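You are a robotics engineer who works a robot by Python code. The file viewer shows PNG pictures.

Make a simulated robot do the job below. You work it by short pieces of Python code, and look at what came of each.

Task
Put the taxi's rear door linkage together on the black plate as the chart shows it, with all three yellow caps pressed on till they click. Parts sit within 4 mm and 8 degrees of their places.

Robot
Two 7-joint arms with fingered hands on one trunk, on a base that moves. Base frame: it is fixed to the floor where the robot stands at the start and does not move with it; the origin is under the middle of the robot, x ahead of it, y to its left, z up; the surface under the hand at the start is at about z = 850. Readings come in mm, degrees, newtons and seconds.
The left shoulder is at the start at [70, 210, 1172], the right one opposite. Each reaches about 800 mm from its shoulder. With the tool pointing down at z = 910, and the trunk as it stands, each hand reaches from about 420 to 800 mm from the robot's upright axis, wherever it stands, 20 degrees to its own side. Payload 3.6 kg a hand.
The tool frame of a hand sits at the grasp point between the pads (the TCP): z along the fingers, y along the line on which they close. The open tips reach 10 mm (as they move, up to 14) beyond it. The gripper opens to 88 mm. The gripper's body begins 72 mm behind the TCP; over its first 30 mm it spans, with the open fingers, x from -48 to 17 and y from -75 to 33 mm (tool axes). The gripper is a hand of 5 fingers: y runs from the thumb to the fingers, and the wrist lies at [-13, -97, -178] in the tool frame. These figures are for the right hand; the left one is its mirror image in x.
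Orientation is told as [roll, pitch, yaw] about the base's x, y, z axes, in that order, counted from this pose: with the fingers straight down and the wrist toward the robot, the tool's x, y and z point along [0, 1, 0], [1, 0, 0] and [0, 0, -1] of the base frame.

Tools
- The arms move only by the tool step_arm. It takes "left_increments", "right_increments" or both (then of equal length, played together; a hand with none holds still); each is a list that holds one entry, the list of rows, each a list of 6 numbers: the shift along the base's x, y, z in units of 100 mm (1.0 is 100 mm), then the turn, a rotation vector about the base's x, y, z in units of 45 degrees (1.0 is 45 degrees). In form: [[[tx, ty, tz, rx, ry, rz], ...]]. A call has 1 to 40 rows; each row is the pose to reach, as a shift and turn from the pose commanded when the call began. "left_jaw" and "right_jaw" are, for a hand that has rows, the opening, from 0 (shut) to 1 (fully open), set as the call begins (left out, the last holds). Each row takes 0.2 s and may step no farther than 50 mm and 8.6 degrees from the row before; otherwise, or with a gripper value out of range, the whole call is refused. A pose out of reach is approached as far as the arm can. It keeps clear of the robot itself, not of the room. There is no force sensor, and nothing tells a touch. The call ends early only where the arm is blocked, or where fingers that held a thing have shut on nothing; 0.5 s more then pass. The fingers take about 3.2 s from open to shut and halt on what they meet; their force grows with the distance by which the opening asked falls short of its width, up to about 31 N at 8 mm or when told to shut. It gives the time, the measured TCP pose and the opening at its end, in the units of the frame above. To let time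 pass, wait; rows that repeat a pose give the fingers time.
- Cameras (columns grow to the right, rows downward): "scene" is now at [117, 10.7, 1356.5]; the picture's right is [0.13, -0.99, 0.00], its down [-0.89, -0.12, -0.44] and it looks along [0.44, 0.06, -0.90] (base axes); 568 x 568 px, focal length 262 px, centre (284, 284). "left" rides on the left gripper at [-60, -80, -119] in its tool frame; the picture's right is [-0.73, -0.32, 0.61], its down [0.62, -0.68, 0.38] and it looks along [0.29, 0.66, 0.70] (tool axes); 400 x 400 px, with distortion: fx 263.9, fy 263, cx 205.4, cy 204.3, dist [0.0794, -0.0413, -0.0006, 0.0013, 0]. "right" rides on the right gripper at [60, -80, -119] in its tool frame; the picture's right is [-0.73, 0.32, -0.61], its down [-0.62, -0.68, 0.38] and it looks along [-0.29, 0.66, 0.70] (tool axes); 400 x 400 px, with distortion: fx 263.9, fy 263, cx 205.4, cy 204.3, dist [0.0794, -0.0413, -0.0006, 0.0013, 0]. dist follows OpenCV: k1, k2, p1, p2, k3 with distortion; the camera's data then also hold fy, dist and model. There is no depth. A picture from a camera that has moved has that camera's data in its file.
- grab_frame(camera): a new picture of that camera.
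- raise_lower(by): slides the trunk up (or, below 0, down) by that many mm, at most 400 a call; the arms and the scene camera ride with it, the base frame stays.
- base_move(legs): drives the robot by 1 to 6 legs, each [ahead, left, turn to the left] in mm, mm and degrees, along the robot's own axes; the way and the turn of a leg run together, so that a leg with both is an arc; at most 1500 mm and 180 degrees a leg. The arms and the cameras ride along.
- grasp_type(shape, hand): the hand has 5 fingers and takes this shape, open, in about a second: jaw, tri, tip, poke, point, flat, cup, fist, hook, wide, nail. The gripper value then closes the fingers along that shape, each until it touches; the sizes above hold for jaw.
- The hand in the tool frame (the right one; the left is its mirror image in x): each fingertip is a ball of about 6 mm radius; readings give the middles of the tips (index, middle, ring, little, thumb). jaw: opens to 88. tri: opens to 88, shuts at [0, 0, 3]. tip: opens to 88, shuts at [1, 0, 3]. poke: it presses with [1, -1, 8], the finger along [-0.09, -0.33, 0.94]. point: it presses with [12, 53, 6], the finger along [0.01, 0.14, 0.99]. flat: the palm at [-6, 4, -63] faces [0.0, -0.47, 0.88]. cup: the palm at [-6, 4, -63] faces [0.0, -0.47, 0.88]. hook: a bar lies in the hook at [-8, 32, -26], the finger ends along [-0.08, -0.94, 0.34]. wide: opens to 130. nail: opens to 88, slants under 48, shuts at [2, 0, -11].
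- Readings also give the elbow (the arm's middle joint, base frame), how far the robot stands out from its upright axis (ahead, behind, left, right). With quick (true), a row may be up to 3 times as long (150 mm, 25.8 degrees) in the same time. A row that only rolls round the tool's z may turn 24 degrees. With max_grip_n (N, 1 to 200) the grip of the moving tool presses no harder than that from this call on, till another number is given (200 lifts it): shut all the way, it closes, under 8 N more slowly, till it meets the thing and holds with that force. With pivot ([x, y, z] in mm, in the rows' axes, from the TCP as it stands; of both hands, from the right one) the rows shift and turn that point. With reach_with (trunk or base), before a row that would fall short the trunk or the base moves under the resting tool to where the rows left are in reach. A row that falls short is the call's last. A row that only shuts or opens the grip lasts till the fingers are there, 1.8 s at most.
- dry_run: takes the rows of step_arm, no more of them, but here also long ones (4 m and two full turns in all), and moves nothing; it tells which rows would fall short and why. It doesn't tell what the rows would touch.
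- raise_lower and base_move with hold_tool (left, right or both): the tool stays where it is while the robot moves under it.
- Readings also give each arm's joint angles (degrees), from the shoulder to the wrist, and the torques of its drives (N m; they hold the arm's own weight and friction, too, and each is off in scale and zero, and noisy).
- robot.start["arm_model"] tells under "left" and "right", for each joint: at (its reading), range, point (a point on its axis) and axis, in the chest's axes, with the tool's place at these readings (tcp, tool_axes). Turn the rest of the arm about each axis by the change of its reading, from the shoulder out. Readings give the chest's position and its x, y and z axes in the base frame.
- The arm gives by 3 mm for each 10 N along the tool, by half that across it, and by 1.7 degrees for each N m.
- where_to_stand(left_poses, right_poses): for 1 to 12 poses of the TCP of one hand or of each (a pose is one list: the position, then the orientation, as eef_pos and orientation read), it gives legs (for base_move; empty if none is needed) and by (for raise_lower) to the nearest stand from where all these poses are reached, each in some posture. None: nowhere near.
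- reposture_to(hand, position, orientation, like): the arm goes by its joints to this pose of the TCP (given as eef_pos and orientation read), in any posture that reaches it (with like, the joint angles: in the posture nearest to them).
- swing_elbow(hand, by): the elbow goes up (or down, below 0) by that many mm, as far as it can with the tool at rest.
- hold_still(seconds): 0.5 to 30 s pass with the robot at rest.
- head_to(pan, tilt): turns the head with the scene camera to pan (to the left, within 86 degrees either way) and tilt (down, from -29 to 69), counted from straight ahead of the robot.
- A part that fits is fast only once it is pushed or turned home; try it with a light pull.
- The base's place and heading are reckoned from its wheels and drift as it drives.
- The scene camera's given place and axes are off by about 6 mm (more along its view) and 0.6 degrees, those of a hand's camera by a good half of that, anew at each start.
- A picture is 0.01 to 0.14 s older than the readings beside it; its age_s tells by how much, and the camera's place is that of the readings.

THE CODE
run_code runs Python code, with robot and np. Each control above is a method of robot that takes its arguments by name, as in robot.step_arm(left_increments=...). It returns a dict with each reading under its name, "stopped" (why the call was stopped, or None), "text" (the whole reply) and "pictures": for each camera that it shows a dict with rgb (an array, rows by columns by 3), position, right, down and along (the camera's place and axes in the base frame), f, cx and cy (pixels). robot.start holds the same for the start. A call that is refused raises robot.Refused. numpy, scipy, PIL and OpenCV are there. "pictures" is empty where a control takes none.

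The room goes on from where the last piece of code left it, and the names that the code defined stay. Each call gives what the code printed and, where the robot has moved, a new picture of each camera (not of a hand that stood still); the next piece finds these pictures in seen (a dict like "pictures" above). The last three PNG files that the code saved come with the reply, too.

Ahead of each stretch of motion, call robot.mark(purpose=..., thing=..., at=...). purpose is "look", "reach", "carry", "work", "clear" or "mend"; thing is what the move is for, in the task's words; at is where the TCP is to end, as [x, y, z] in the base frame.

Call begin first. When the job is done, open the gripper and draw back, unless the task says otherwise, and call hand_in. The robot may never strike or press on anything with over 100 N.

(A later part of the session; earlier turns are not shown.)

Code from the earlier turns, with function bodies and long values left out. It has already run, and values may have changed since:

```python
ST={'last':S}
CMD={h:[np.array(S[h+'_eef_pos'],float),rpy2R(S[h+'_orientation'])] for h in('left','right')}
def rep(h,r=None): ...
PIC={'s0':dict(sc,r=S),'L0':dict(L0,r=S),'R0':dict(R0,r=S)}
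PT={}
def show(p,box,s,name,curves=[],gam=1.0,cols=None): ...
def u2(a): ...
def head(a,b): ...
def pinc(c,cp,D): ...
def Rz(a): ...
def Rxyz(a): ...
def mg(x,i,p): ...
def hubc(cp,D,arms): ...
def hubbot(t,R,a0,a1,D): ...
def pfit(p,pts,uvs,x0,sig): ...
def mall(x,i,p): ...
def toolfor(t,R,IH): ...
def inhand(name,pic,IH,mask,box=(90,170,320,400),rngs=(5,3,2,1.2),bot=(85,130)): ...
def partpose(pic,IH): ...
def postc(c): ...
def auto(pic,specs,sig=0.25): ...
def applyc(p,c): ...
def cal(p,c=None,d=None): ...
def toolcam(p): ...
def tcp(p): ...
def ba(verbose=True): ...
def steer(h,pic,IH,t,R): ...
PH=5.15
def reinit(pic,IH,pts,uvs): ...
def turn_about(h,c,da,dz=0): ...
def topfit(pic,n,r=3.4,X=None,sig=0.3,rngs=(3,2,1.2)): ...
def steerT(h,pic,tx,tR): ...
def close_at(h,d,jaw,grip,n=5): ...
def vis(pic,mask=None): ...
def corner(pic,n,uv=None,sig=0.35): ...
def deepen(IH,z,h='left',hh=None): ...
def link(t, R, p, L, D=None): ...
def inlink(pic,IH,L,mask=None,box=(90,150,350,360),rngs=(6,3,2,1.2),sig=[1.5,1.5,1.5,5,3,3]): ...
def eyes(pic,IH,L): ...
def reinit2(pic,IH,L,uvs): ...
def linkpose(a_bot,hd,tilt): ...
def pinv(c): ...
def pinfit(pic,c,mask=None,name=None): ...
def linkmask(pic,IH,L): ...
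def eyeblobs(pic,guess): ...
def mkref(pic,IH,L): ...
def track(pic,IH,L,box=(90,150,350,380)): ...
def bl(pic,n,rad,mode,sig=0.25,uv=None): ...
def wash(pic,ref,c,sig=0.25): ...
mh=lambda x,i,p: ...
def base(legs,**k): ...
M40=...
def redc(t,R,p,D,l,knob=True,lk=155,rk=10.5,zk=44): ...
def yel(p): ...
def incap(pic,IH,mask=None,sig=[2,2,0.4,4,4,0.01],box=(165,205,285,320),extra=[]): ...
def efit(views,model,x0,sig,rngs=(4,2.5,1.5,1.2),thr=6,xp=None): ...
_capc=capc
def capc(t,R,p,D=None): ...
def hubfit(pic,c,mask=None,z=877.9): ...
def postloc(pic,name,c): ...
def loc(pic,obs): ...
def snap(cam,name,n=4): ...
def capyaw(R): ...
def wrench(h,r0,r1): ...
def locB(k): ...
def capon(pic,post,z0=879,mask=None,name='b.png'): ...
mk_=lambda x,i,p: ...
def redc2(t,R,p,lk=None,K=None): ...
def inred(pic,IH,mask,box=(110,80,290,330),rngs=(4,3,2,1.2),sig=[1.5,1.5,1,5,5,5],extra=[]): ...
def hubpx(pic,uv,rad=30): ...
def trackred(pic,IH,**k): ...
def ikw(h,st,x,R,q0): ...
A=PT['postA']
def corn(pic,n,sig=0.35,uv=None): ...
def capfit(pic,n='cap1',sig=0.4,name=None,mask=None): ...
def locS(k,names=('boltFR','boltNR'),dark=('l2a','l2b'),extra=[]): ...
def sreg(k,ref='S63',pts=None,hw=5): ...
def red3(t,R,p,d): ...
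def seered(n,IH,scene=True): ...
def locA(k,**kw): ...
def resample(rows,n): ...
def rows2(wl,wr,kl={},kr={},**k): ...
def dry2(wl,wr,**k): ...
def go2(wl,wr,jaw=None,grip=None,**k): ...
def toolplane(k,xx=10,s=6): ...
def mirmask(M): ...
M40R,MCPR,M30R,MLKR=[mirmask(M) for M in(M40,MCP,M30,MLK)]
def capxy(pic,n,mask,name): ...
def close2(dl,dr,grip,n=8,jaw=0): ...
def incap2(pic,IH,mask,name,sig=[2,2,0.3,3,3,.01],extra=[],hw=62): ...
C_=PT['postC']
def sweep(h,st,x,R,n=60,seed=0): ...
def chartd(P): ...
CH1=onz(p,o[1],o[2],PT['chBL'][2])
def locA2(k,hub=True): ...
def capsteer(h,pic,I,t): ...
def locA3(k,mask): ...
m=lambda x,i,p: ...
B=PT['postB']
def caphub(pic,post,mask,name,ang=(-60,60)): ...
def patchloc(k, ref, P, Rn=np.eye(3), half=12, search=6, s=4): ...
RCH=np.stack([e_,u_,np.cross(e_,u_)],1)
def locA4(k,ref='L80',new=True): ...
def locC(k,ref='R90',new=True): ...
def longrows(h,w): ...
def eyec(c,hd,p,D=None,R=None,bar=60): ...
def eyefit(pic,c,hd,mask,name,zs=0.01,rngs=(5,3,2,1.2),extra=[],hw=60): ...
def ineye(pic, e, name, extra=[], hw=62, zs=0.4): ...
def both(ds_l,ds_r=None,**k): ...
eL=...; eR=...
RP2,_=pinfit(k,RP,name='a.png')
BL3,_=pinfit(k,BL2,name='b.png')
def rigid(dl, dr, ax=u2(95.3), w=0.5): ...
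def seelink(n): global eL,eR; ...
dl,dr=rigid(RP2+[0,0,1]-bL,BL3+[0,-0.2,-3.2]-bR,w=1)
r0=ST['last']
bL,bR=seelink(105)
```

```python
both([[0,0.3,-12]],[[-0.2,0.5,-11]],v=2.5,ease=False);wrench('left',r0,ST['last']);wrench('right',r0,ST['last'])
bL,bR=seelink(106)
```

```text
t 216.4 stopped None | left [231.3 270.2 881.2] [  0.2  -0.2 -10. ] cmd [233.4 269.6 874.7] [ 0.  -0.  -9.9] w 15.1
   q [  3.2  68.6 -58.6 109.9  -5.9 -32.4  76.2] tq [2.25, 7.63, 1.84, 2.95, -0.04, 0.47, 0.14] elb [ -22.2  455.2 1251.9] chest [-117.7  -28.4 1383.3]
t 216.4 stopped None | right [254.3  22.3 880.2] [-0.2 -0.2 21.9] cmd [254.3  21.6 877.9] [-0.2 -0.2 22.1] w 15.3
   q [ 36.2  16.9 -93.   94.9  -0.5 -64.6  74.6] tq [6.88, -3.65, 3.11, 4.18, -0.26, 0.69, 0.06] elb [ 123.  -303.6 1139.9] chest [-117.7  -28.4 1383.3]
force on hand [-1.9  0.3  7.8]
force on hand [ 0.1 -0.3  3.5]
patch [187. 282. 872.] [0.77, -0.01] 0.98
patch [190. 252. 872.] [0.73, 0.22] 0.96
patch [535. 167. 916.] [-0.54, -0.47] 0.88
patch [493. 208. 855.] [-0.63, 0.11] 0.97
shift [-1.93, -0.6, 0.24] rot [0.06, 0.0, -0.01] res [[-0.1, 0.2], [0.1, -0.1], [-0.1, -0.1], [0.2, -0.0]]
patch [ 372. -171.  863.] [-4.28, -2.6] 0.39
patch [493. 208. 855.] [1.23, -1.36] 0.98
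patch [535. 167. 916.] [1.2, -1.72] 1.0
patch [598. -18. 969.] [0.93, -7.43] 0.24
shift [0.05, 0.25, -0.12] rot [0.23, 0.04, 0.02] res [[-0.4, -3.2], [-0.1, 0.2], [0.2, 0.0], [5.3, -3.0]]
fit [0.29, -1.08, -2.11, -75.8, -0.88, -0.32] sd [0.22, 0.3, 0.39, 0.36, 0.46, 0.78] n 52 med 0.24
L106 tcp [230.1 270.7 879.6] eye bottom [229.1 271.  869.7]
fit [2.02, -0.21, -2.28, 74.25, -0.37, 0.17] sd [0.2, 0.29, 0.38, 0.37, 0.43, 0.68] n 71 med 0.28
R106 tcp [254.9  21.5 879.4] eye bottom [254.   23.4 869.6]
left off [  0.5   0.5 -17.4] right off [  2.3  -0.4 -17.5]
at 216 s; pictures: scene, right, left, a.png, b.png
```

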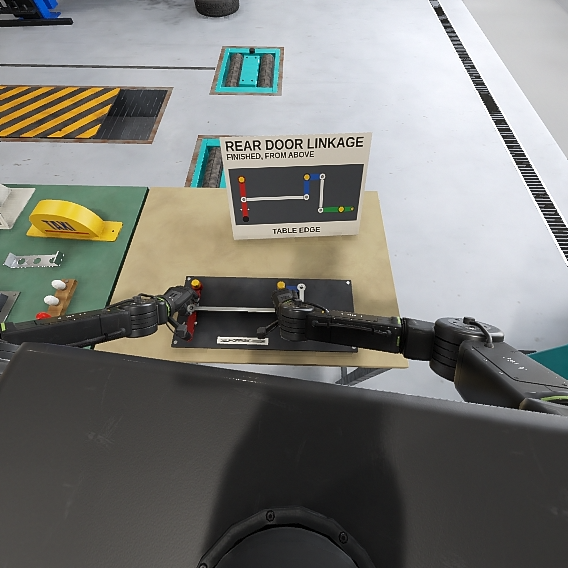

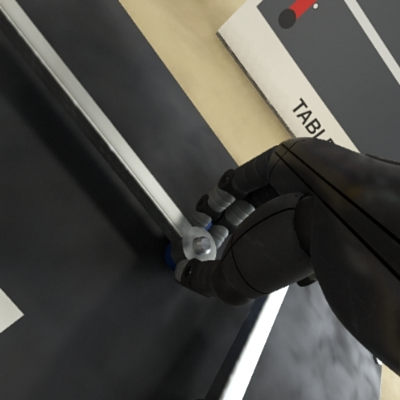

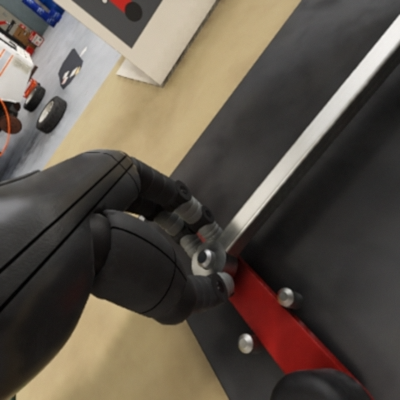

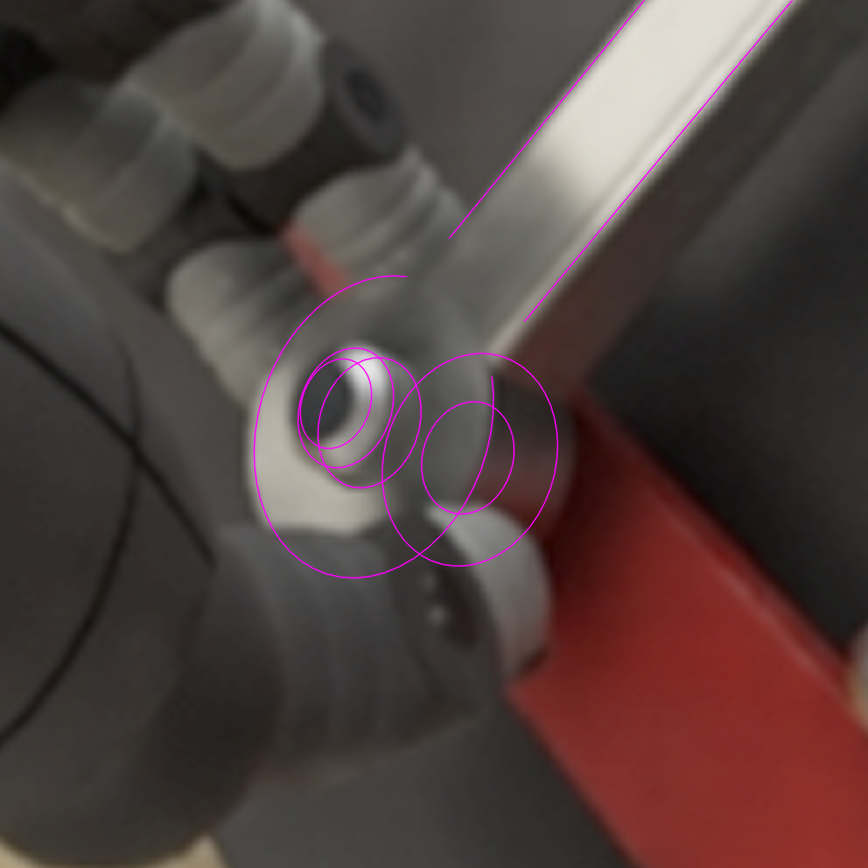

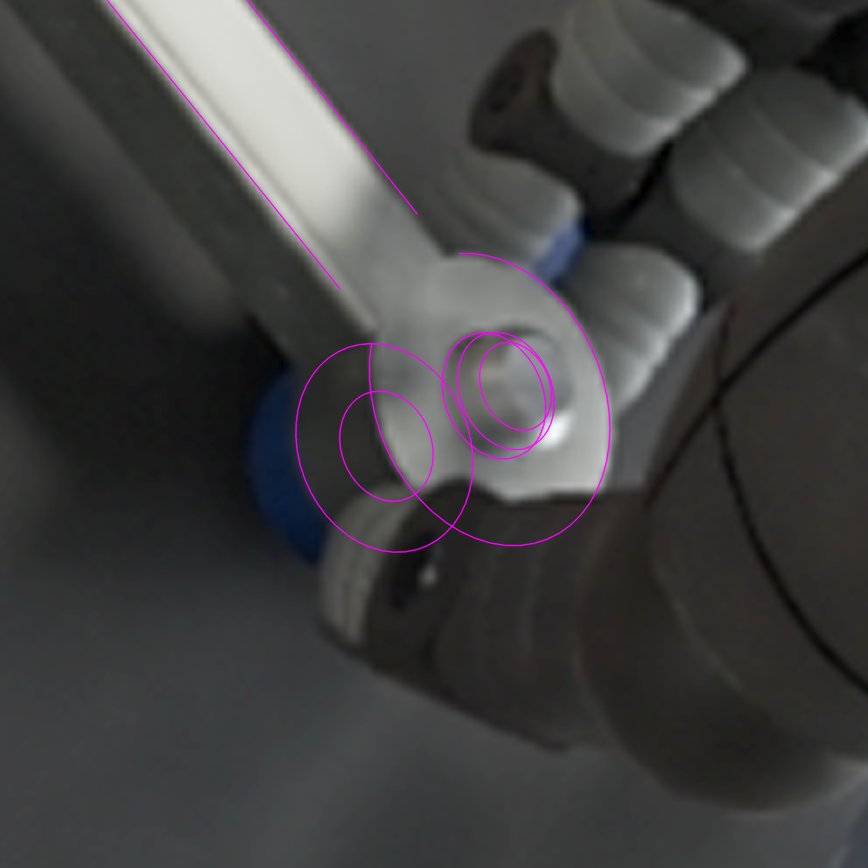

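```python
robot.mark(purpose='clear',thing='long link',at=[300,400,1010])
r=robot.step_arm(left_increments=[[[0.]*6]],right_increments=[[[0.]*6]],left_jaw=42/88,right_jaw=42/88);ST['last']=r;rep('left');rep('right')
wl=[(CMD['left'][0]+[0,0,42],None),([310,410,1005],-10)];wr=[(CMD['right'][0]+[2,0,40],None),([350,-270,1005],20)]
a,b,_,_=rows2(wl,wr,v=28,blend=0.6);o=robot.dry_run(left_increments=[a],right_increments=[b]);print(o['text'][:300])
if o['text'].startswith('every row') and min(r['left_gripper_width'],r['right_gripper_width'])>34:
    go2(wl,wr,v=28,blend=0.6,jaw=(60,60))
    s=snap('scene','S107',8);sreg('S107',pts=['boltFR','boltNR','labFL','labNL','labFR','boltFL','chBL','chk'])
    show(cal(s),(160,125,380,365),5,'a.png',[],0.8)
```

```text
t 218.2 stopped None | left [231.5 272.  877.5] [  0.2  -0.1 -10. ] cmd [233.4 269.6 874.7] [ 0.  -0.  -9.9] w 42.2
   q [  3.1  68.4 -58.7 109.6  -6.  -32.4  76.2] tq [2.95, 9.03, 3.13, 3.41, -0.24, 0.23, -0.02] elb [ -19.1  458.2 1248.2] chest [-116.5  -28.4 1383. ]
t 218.2 stopped None | right [254.3  21.9 879.1] [-0.3 -0.2 22.1] cmd [254.3  21.6 877.9] [-0.2 -0.2 22.1] w 41.8
   q [ 36.1  16.9 -93.1  94.8  -0.5 -64.5  74.6] tq [8.62, -2.12, 3.84, 4.14, -0.53, 0.29, 0.02] elb [ 122.4 -303.3 1139.4] chest [-116.5  -28.4 1383. ]
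every row is in reach
left fingertips at the last pose, as now bent (base frame): [[334.0, 399.0, 1006.0], [336.0, 414.0, 1006.0], [306.0, 432.0, 1056.0], [307.0, 442.0, 1063.0], [281.0, 415.0, 1007.0]]
right fingertips at the last pose, as now bent (base frame): [[372.0, -253.0, 1002.0], [378.0, -2
t 221.8 stopped None | left [ 308.9  410.4 1009.4] [  0.2  -0.1 -10. ] cmd [ 310.  410. 1005.] [  0.   0. -10.] w 57.7
   q [ 20.5  89.3 -57.6 103.8  61.6 -18.1  23.4] tq [3.75, 11.53, 4.26, 0.85, -0.18, 0.45, 0.04] elb [ -18.   487.9 1361.7] chest [-117.3  -28.4 1383.7]
t 221.8 stopped None | right [ 349.8 -270.1 1005.7] [-0.1  0.  20.2] cmd [ 350. -270. 1005.] [ 0.  0. 20.] w 60.0
   q [ 55.8  65.3 -87.6 112.8  35.8 -40.2  48.1] tq [9.39, 3.91, 5.67, 1.83, -0.26, 0.4, -0.01] elb [  72.  -509.3 1295.4] chest [-117.3  -28.4 1383.7]
shift [-0.78, -0.63, -0.02] rot [-0.03, 0.01, -0.07] res [[0.0, -0.1], [0.0, 0.1], [0.1, -0.1], [-0.1, -0.2], [0.2, 0.3], [-0.0, -0.2], [-0.0, 0.1], [-0.2, 0.6]]
at 222 s; pictures: scene, right, left, a.png
```

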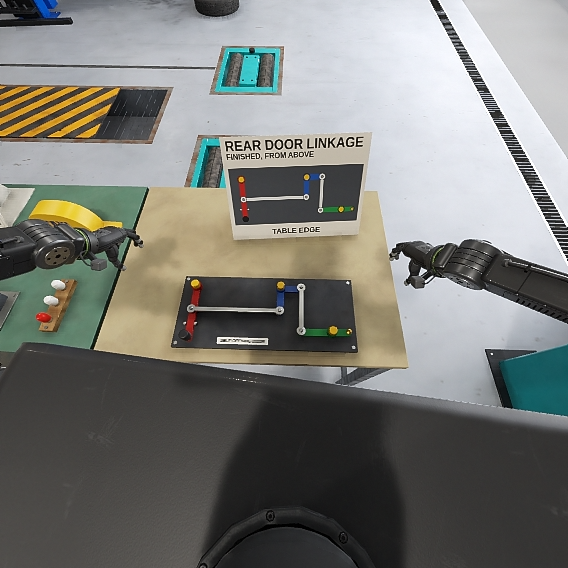

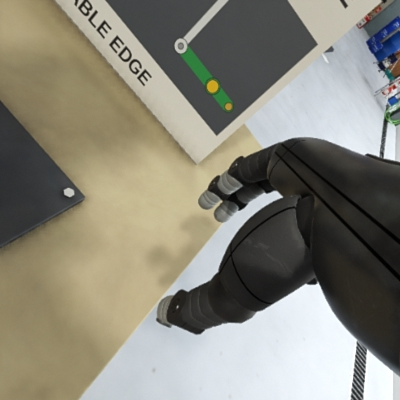

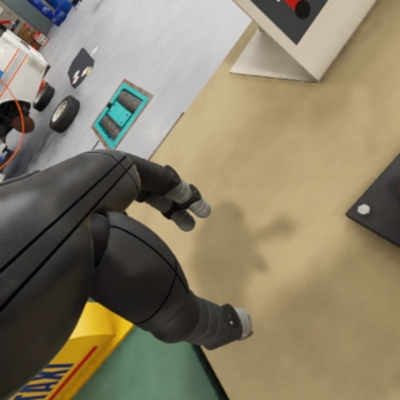

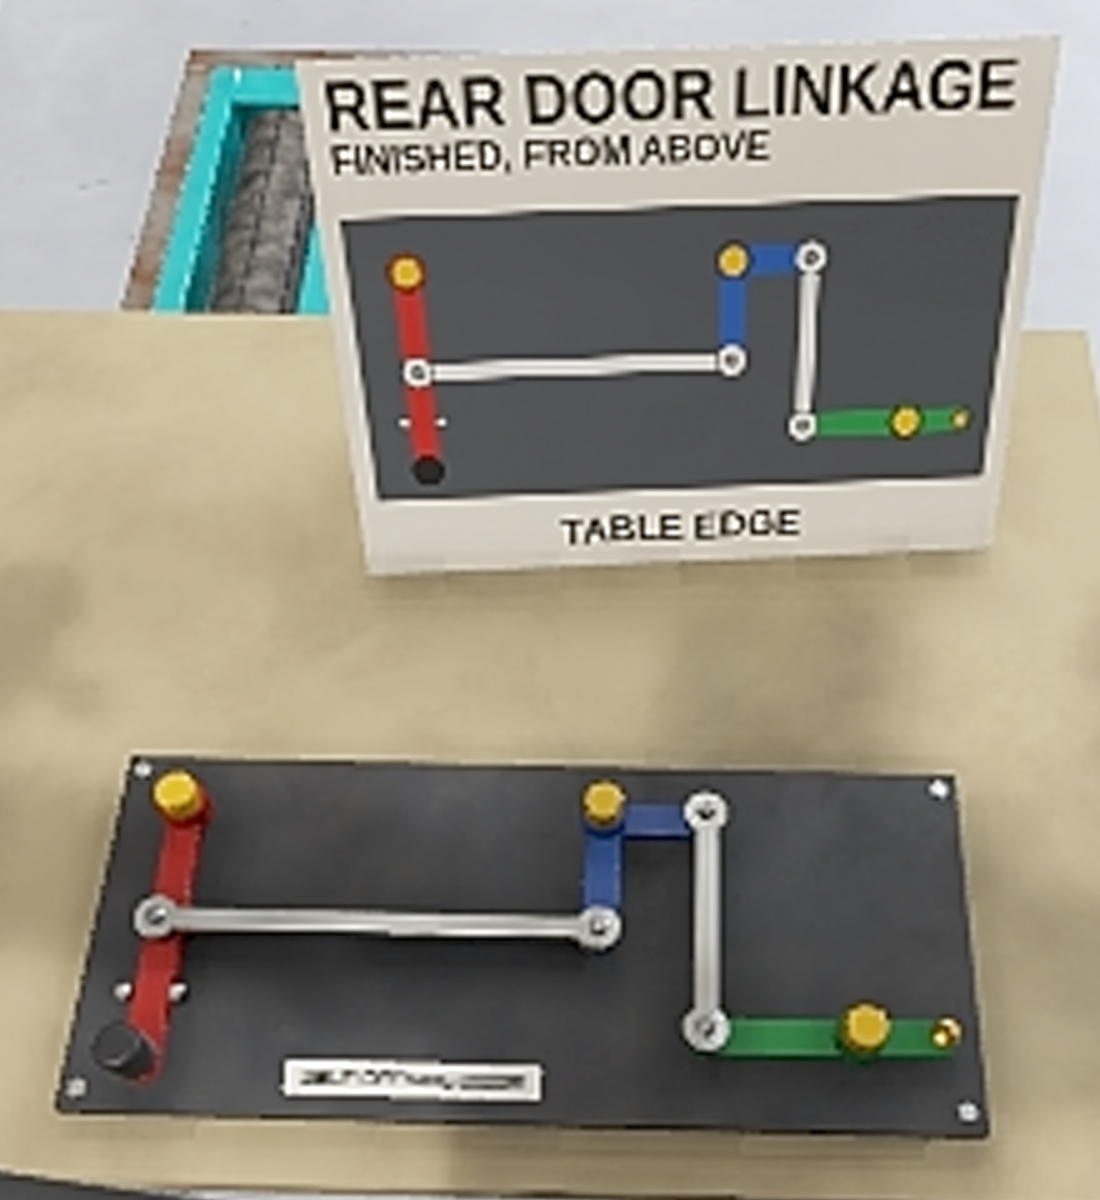

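```python
p=cal(PIC['S107']);cur=[]
nom={'red pin':(A+75*u2(PH+180),PH-90,A),'blue long pin':(B+75*u2(PH+180),PH+90,B),'blue short pin':(B+60*u2(PH-90),PH+180,B),'green pin':(C_+85*u2(PH+90),PH,C_)}
for n,(c,hd,piv) in nom.items():
    m=lambda x,i,p:eyec(np.r_[x[:2],882.3],x[2],p)[1:]
    x=efit([(p,None)],m,np.r_[c[:2],hd],[4,4,1],rngs=(2,1.5,1.2),thr=5);cur+=m(x,0,p)[:1]
    print(n,'off',x[:2]-c[:2],'angle off %.1f'%((head(piv,x)-head(piv,c)+180)%360-180))
for n,c in(('A',A),('B',B),('C',C_)):
    m=lambda x,i,p:_capc(x,np.eye(3),p);x=efit([(p,None)],m,np.r_[c[:2],879],[.15,.15,4],rngs=(2,1.5,1.2));cur+=m(x,0,p)
show(p,(165,270,365,360),7,'a.png',cur,0.8)
```

```text
fit [229.46, 271.41, -85.7] sd [0.28, 0.36, 0.52] n 76 med 0.19
red pin off [1.2 0.7] angle off -0.5
fit [252.4, 22.57, 95.84] sd [0.28, 0.36, 0.52] n 76 med 0.18
blue long pin off [0.3 0.6] angle off -0.4
fit [331.44, -31.02, 185.69] sd [0.39, 0.28, 0.52] n 76 med 0.20
blue short pin off [-0.8  0. ] angle off -0.7
fit [201.47, -42.69, 4.95] sd [0.34, 0.26, 0.5] n 76 med 0.21
green pin off [-0.8  0.4] angle off 0.5
fit [303.0, 277.36, 881.01] sd [0.14, 0.14, 0.65] n 64 med 0.20
fit [326.84, 28.68, 880.16] sd [0.15, 0.13, 0.84] n 57 med 0.15
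fit [209.87, -127.83, 882.79] sd [0.15, 0.13, 1.13] n 72 med 0.32
at 222 s; pictures: a.png
```

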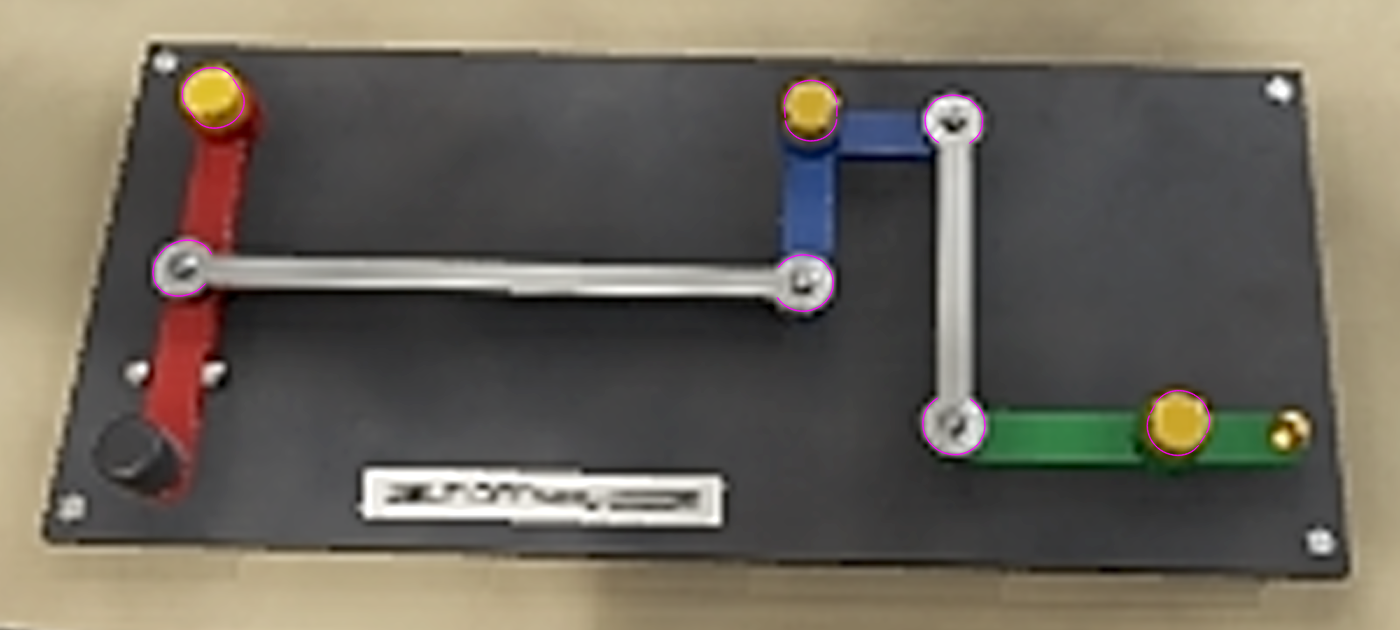

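```python
k='R96';loc(k,bl(k,'boltFR',9,'b',0.3)+corn(k,'labFR')+corn(k,'labNR')+corn(k,'labFL')+corn(k,'labNL'))
capon(k,C_,mask=M40R,name='b.png');caphub(k,C_,M40R,'a.png');caphub('L89',A,M40,'c.png',ang=(30,80))
```

```text
labFR [113.9  90.5] [0.4 2.7]
labNR [97.5 80.7] [0.6 2.7]
labFL [135.8  25.5] [1.1 3.7]
labNL [122.9  15.7] [0.9 3.4]
shift [-1.56, -0.8, 0.87] rot [0.34, -0.02, -0.01] res [[0.0, 0.2], [0.3, -0.1], [0.3, 0.1], [-0.4, -0.5], [-0.2, -0.1]]
fit [209.87, -127.95, 879.95] sd [0.07, 0.13, 0.32] n 87 med 0.19
fit [210.15, -126.99, 0.16, 11.11] sd [0.06, 0.09, 0.25, 0.05] n 123 med 0.19
fit [302.48, 277.1, 1.7, 11.07] sd [0.07, 0.05, 0.23, 0.05] n 119 med 0.17
at 222 s; pictures: b.png, a.png, c.png
```

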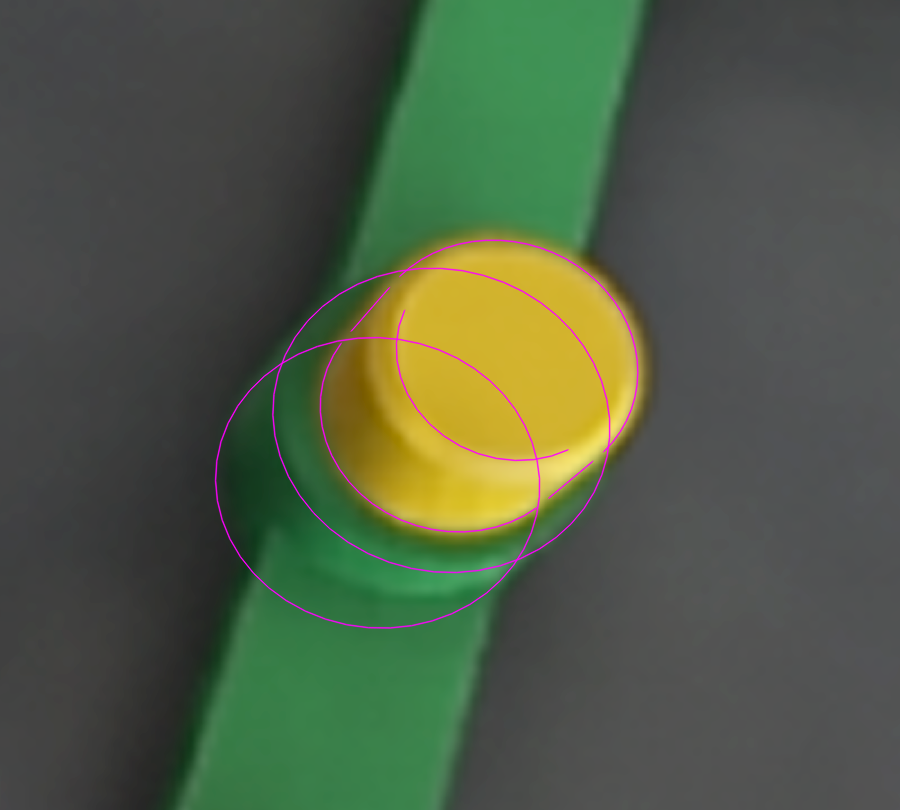

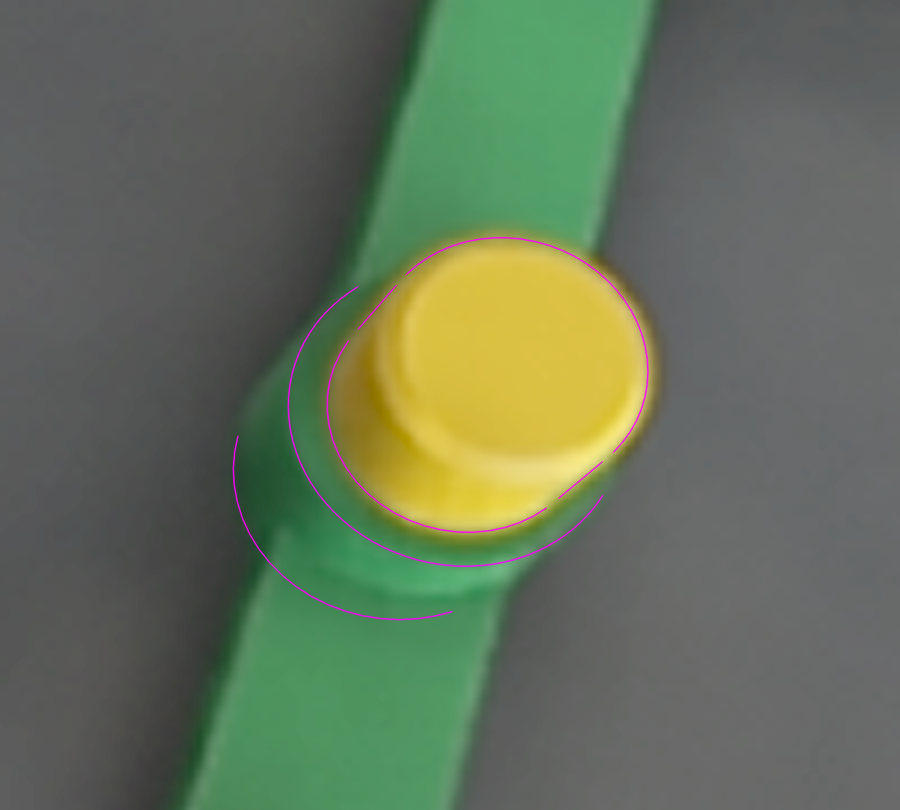

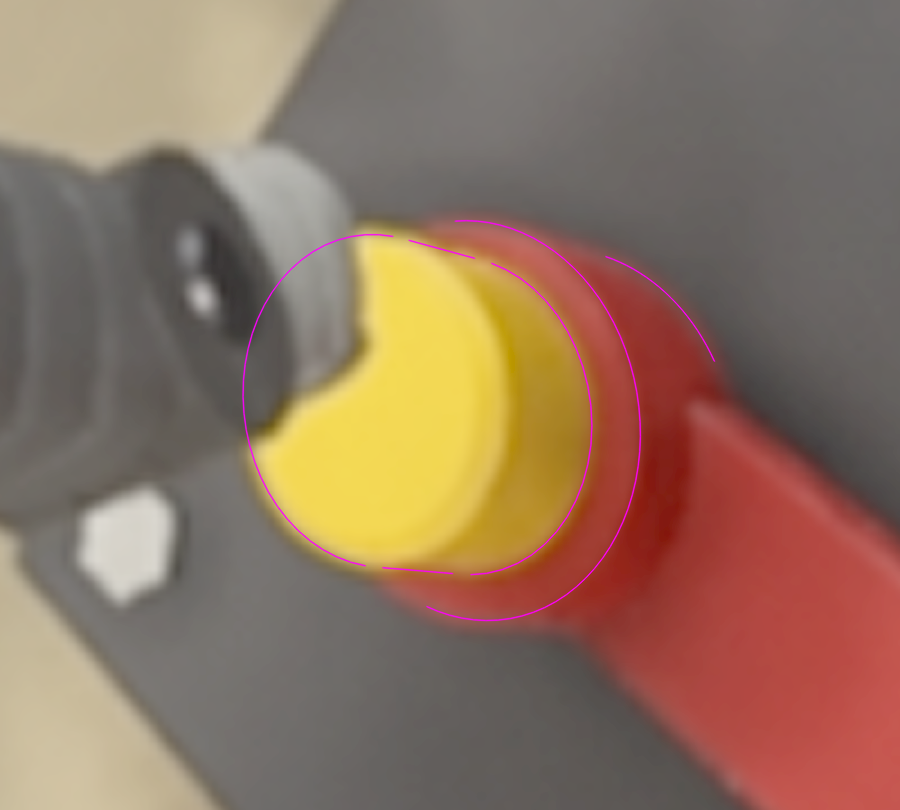

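Request:
hand_in()

```text
Handed in.
```

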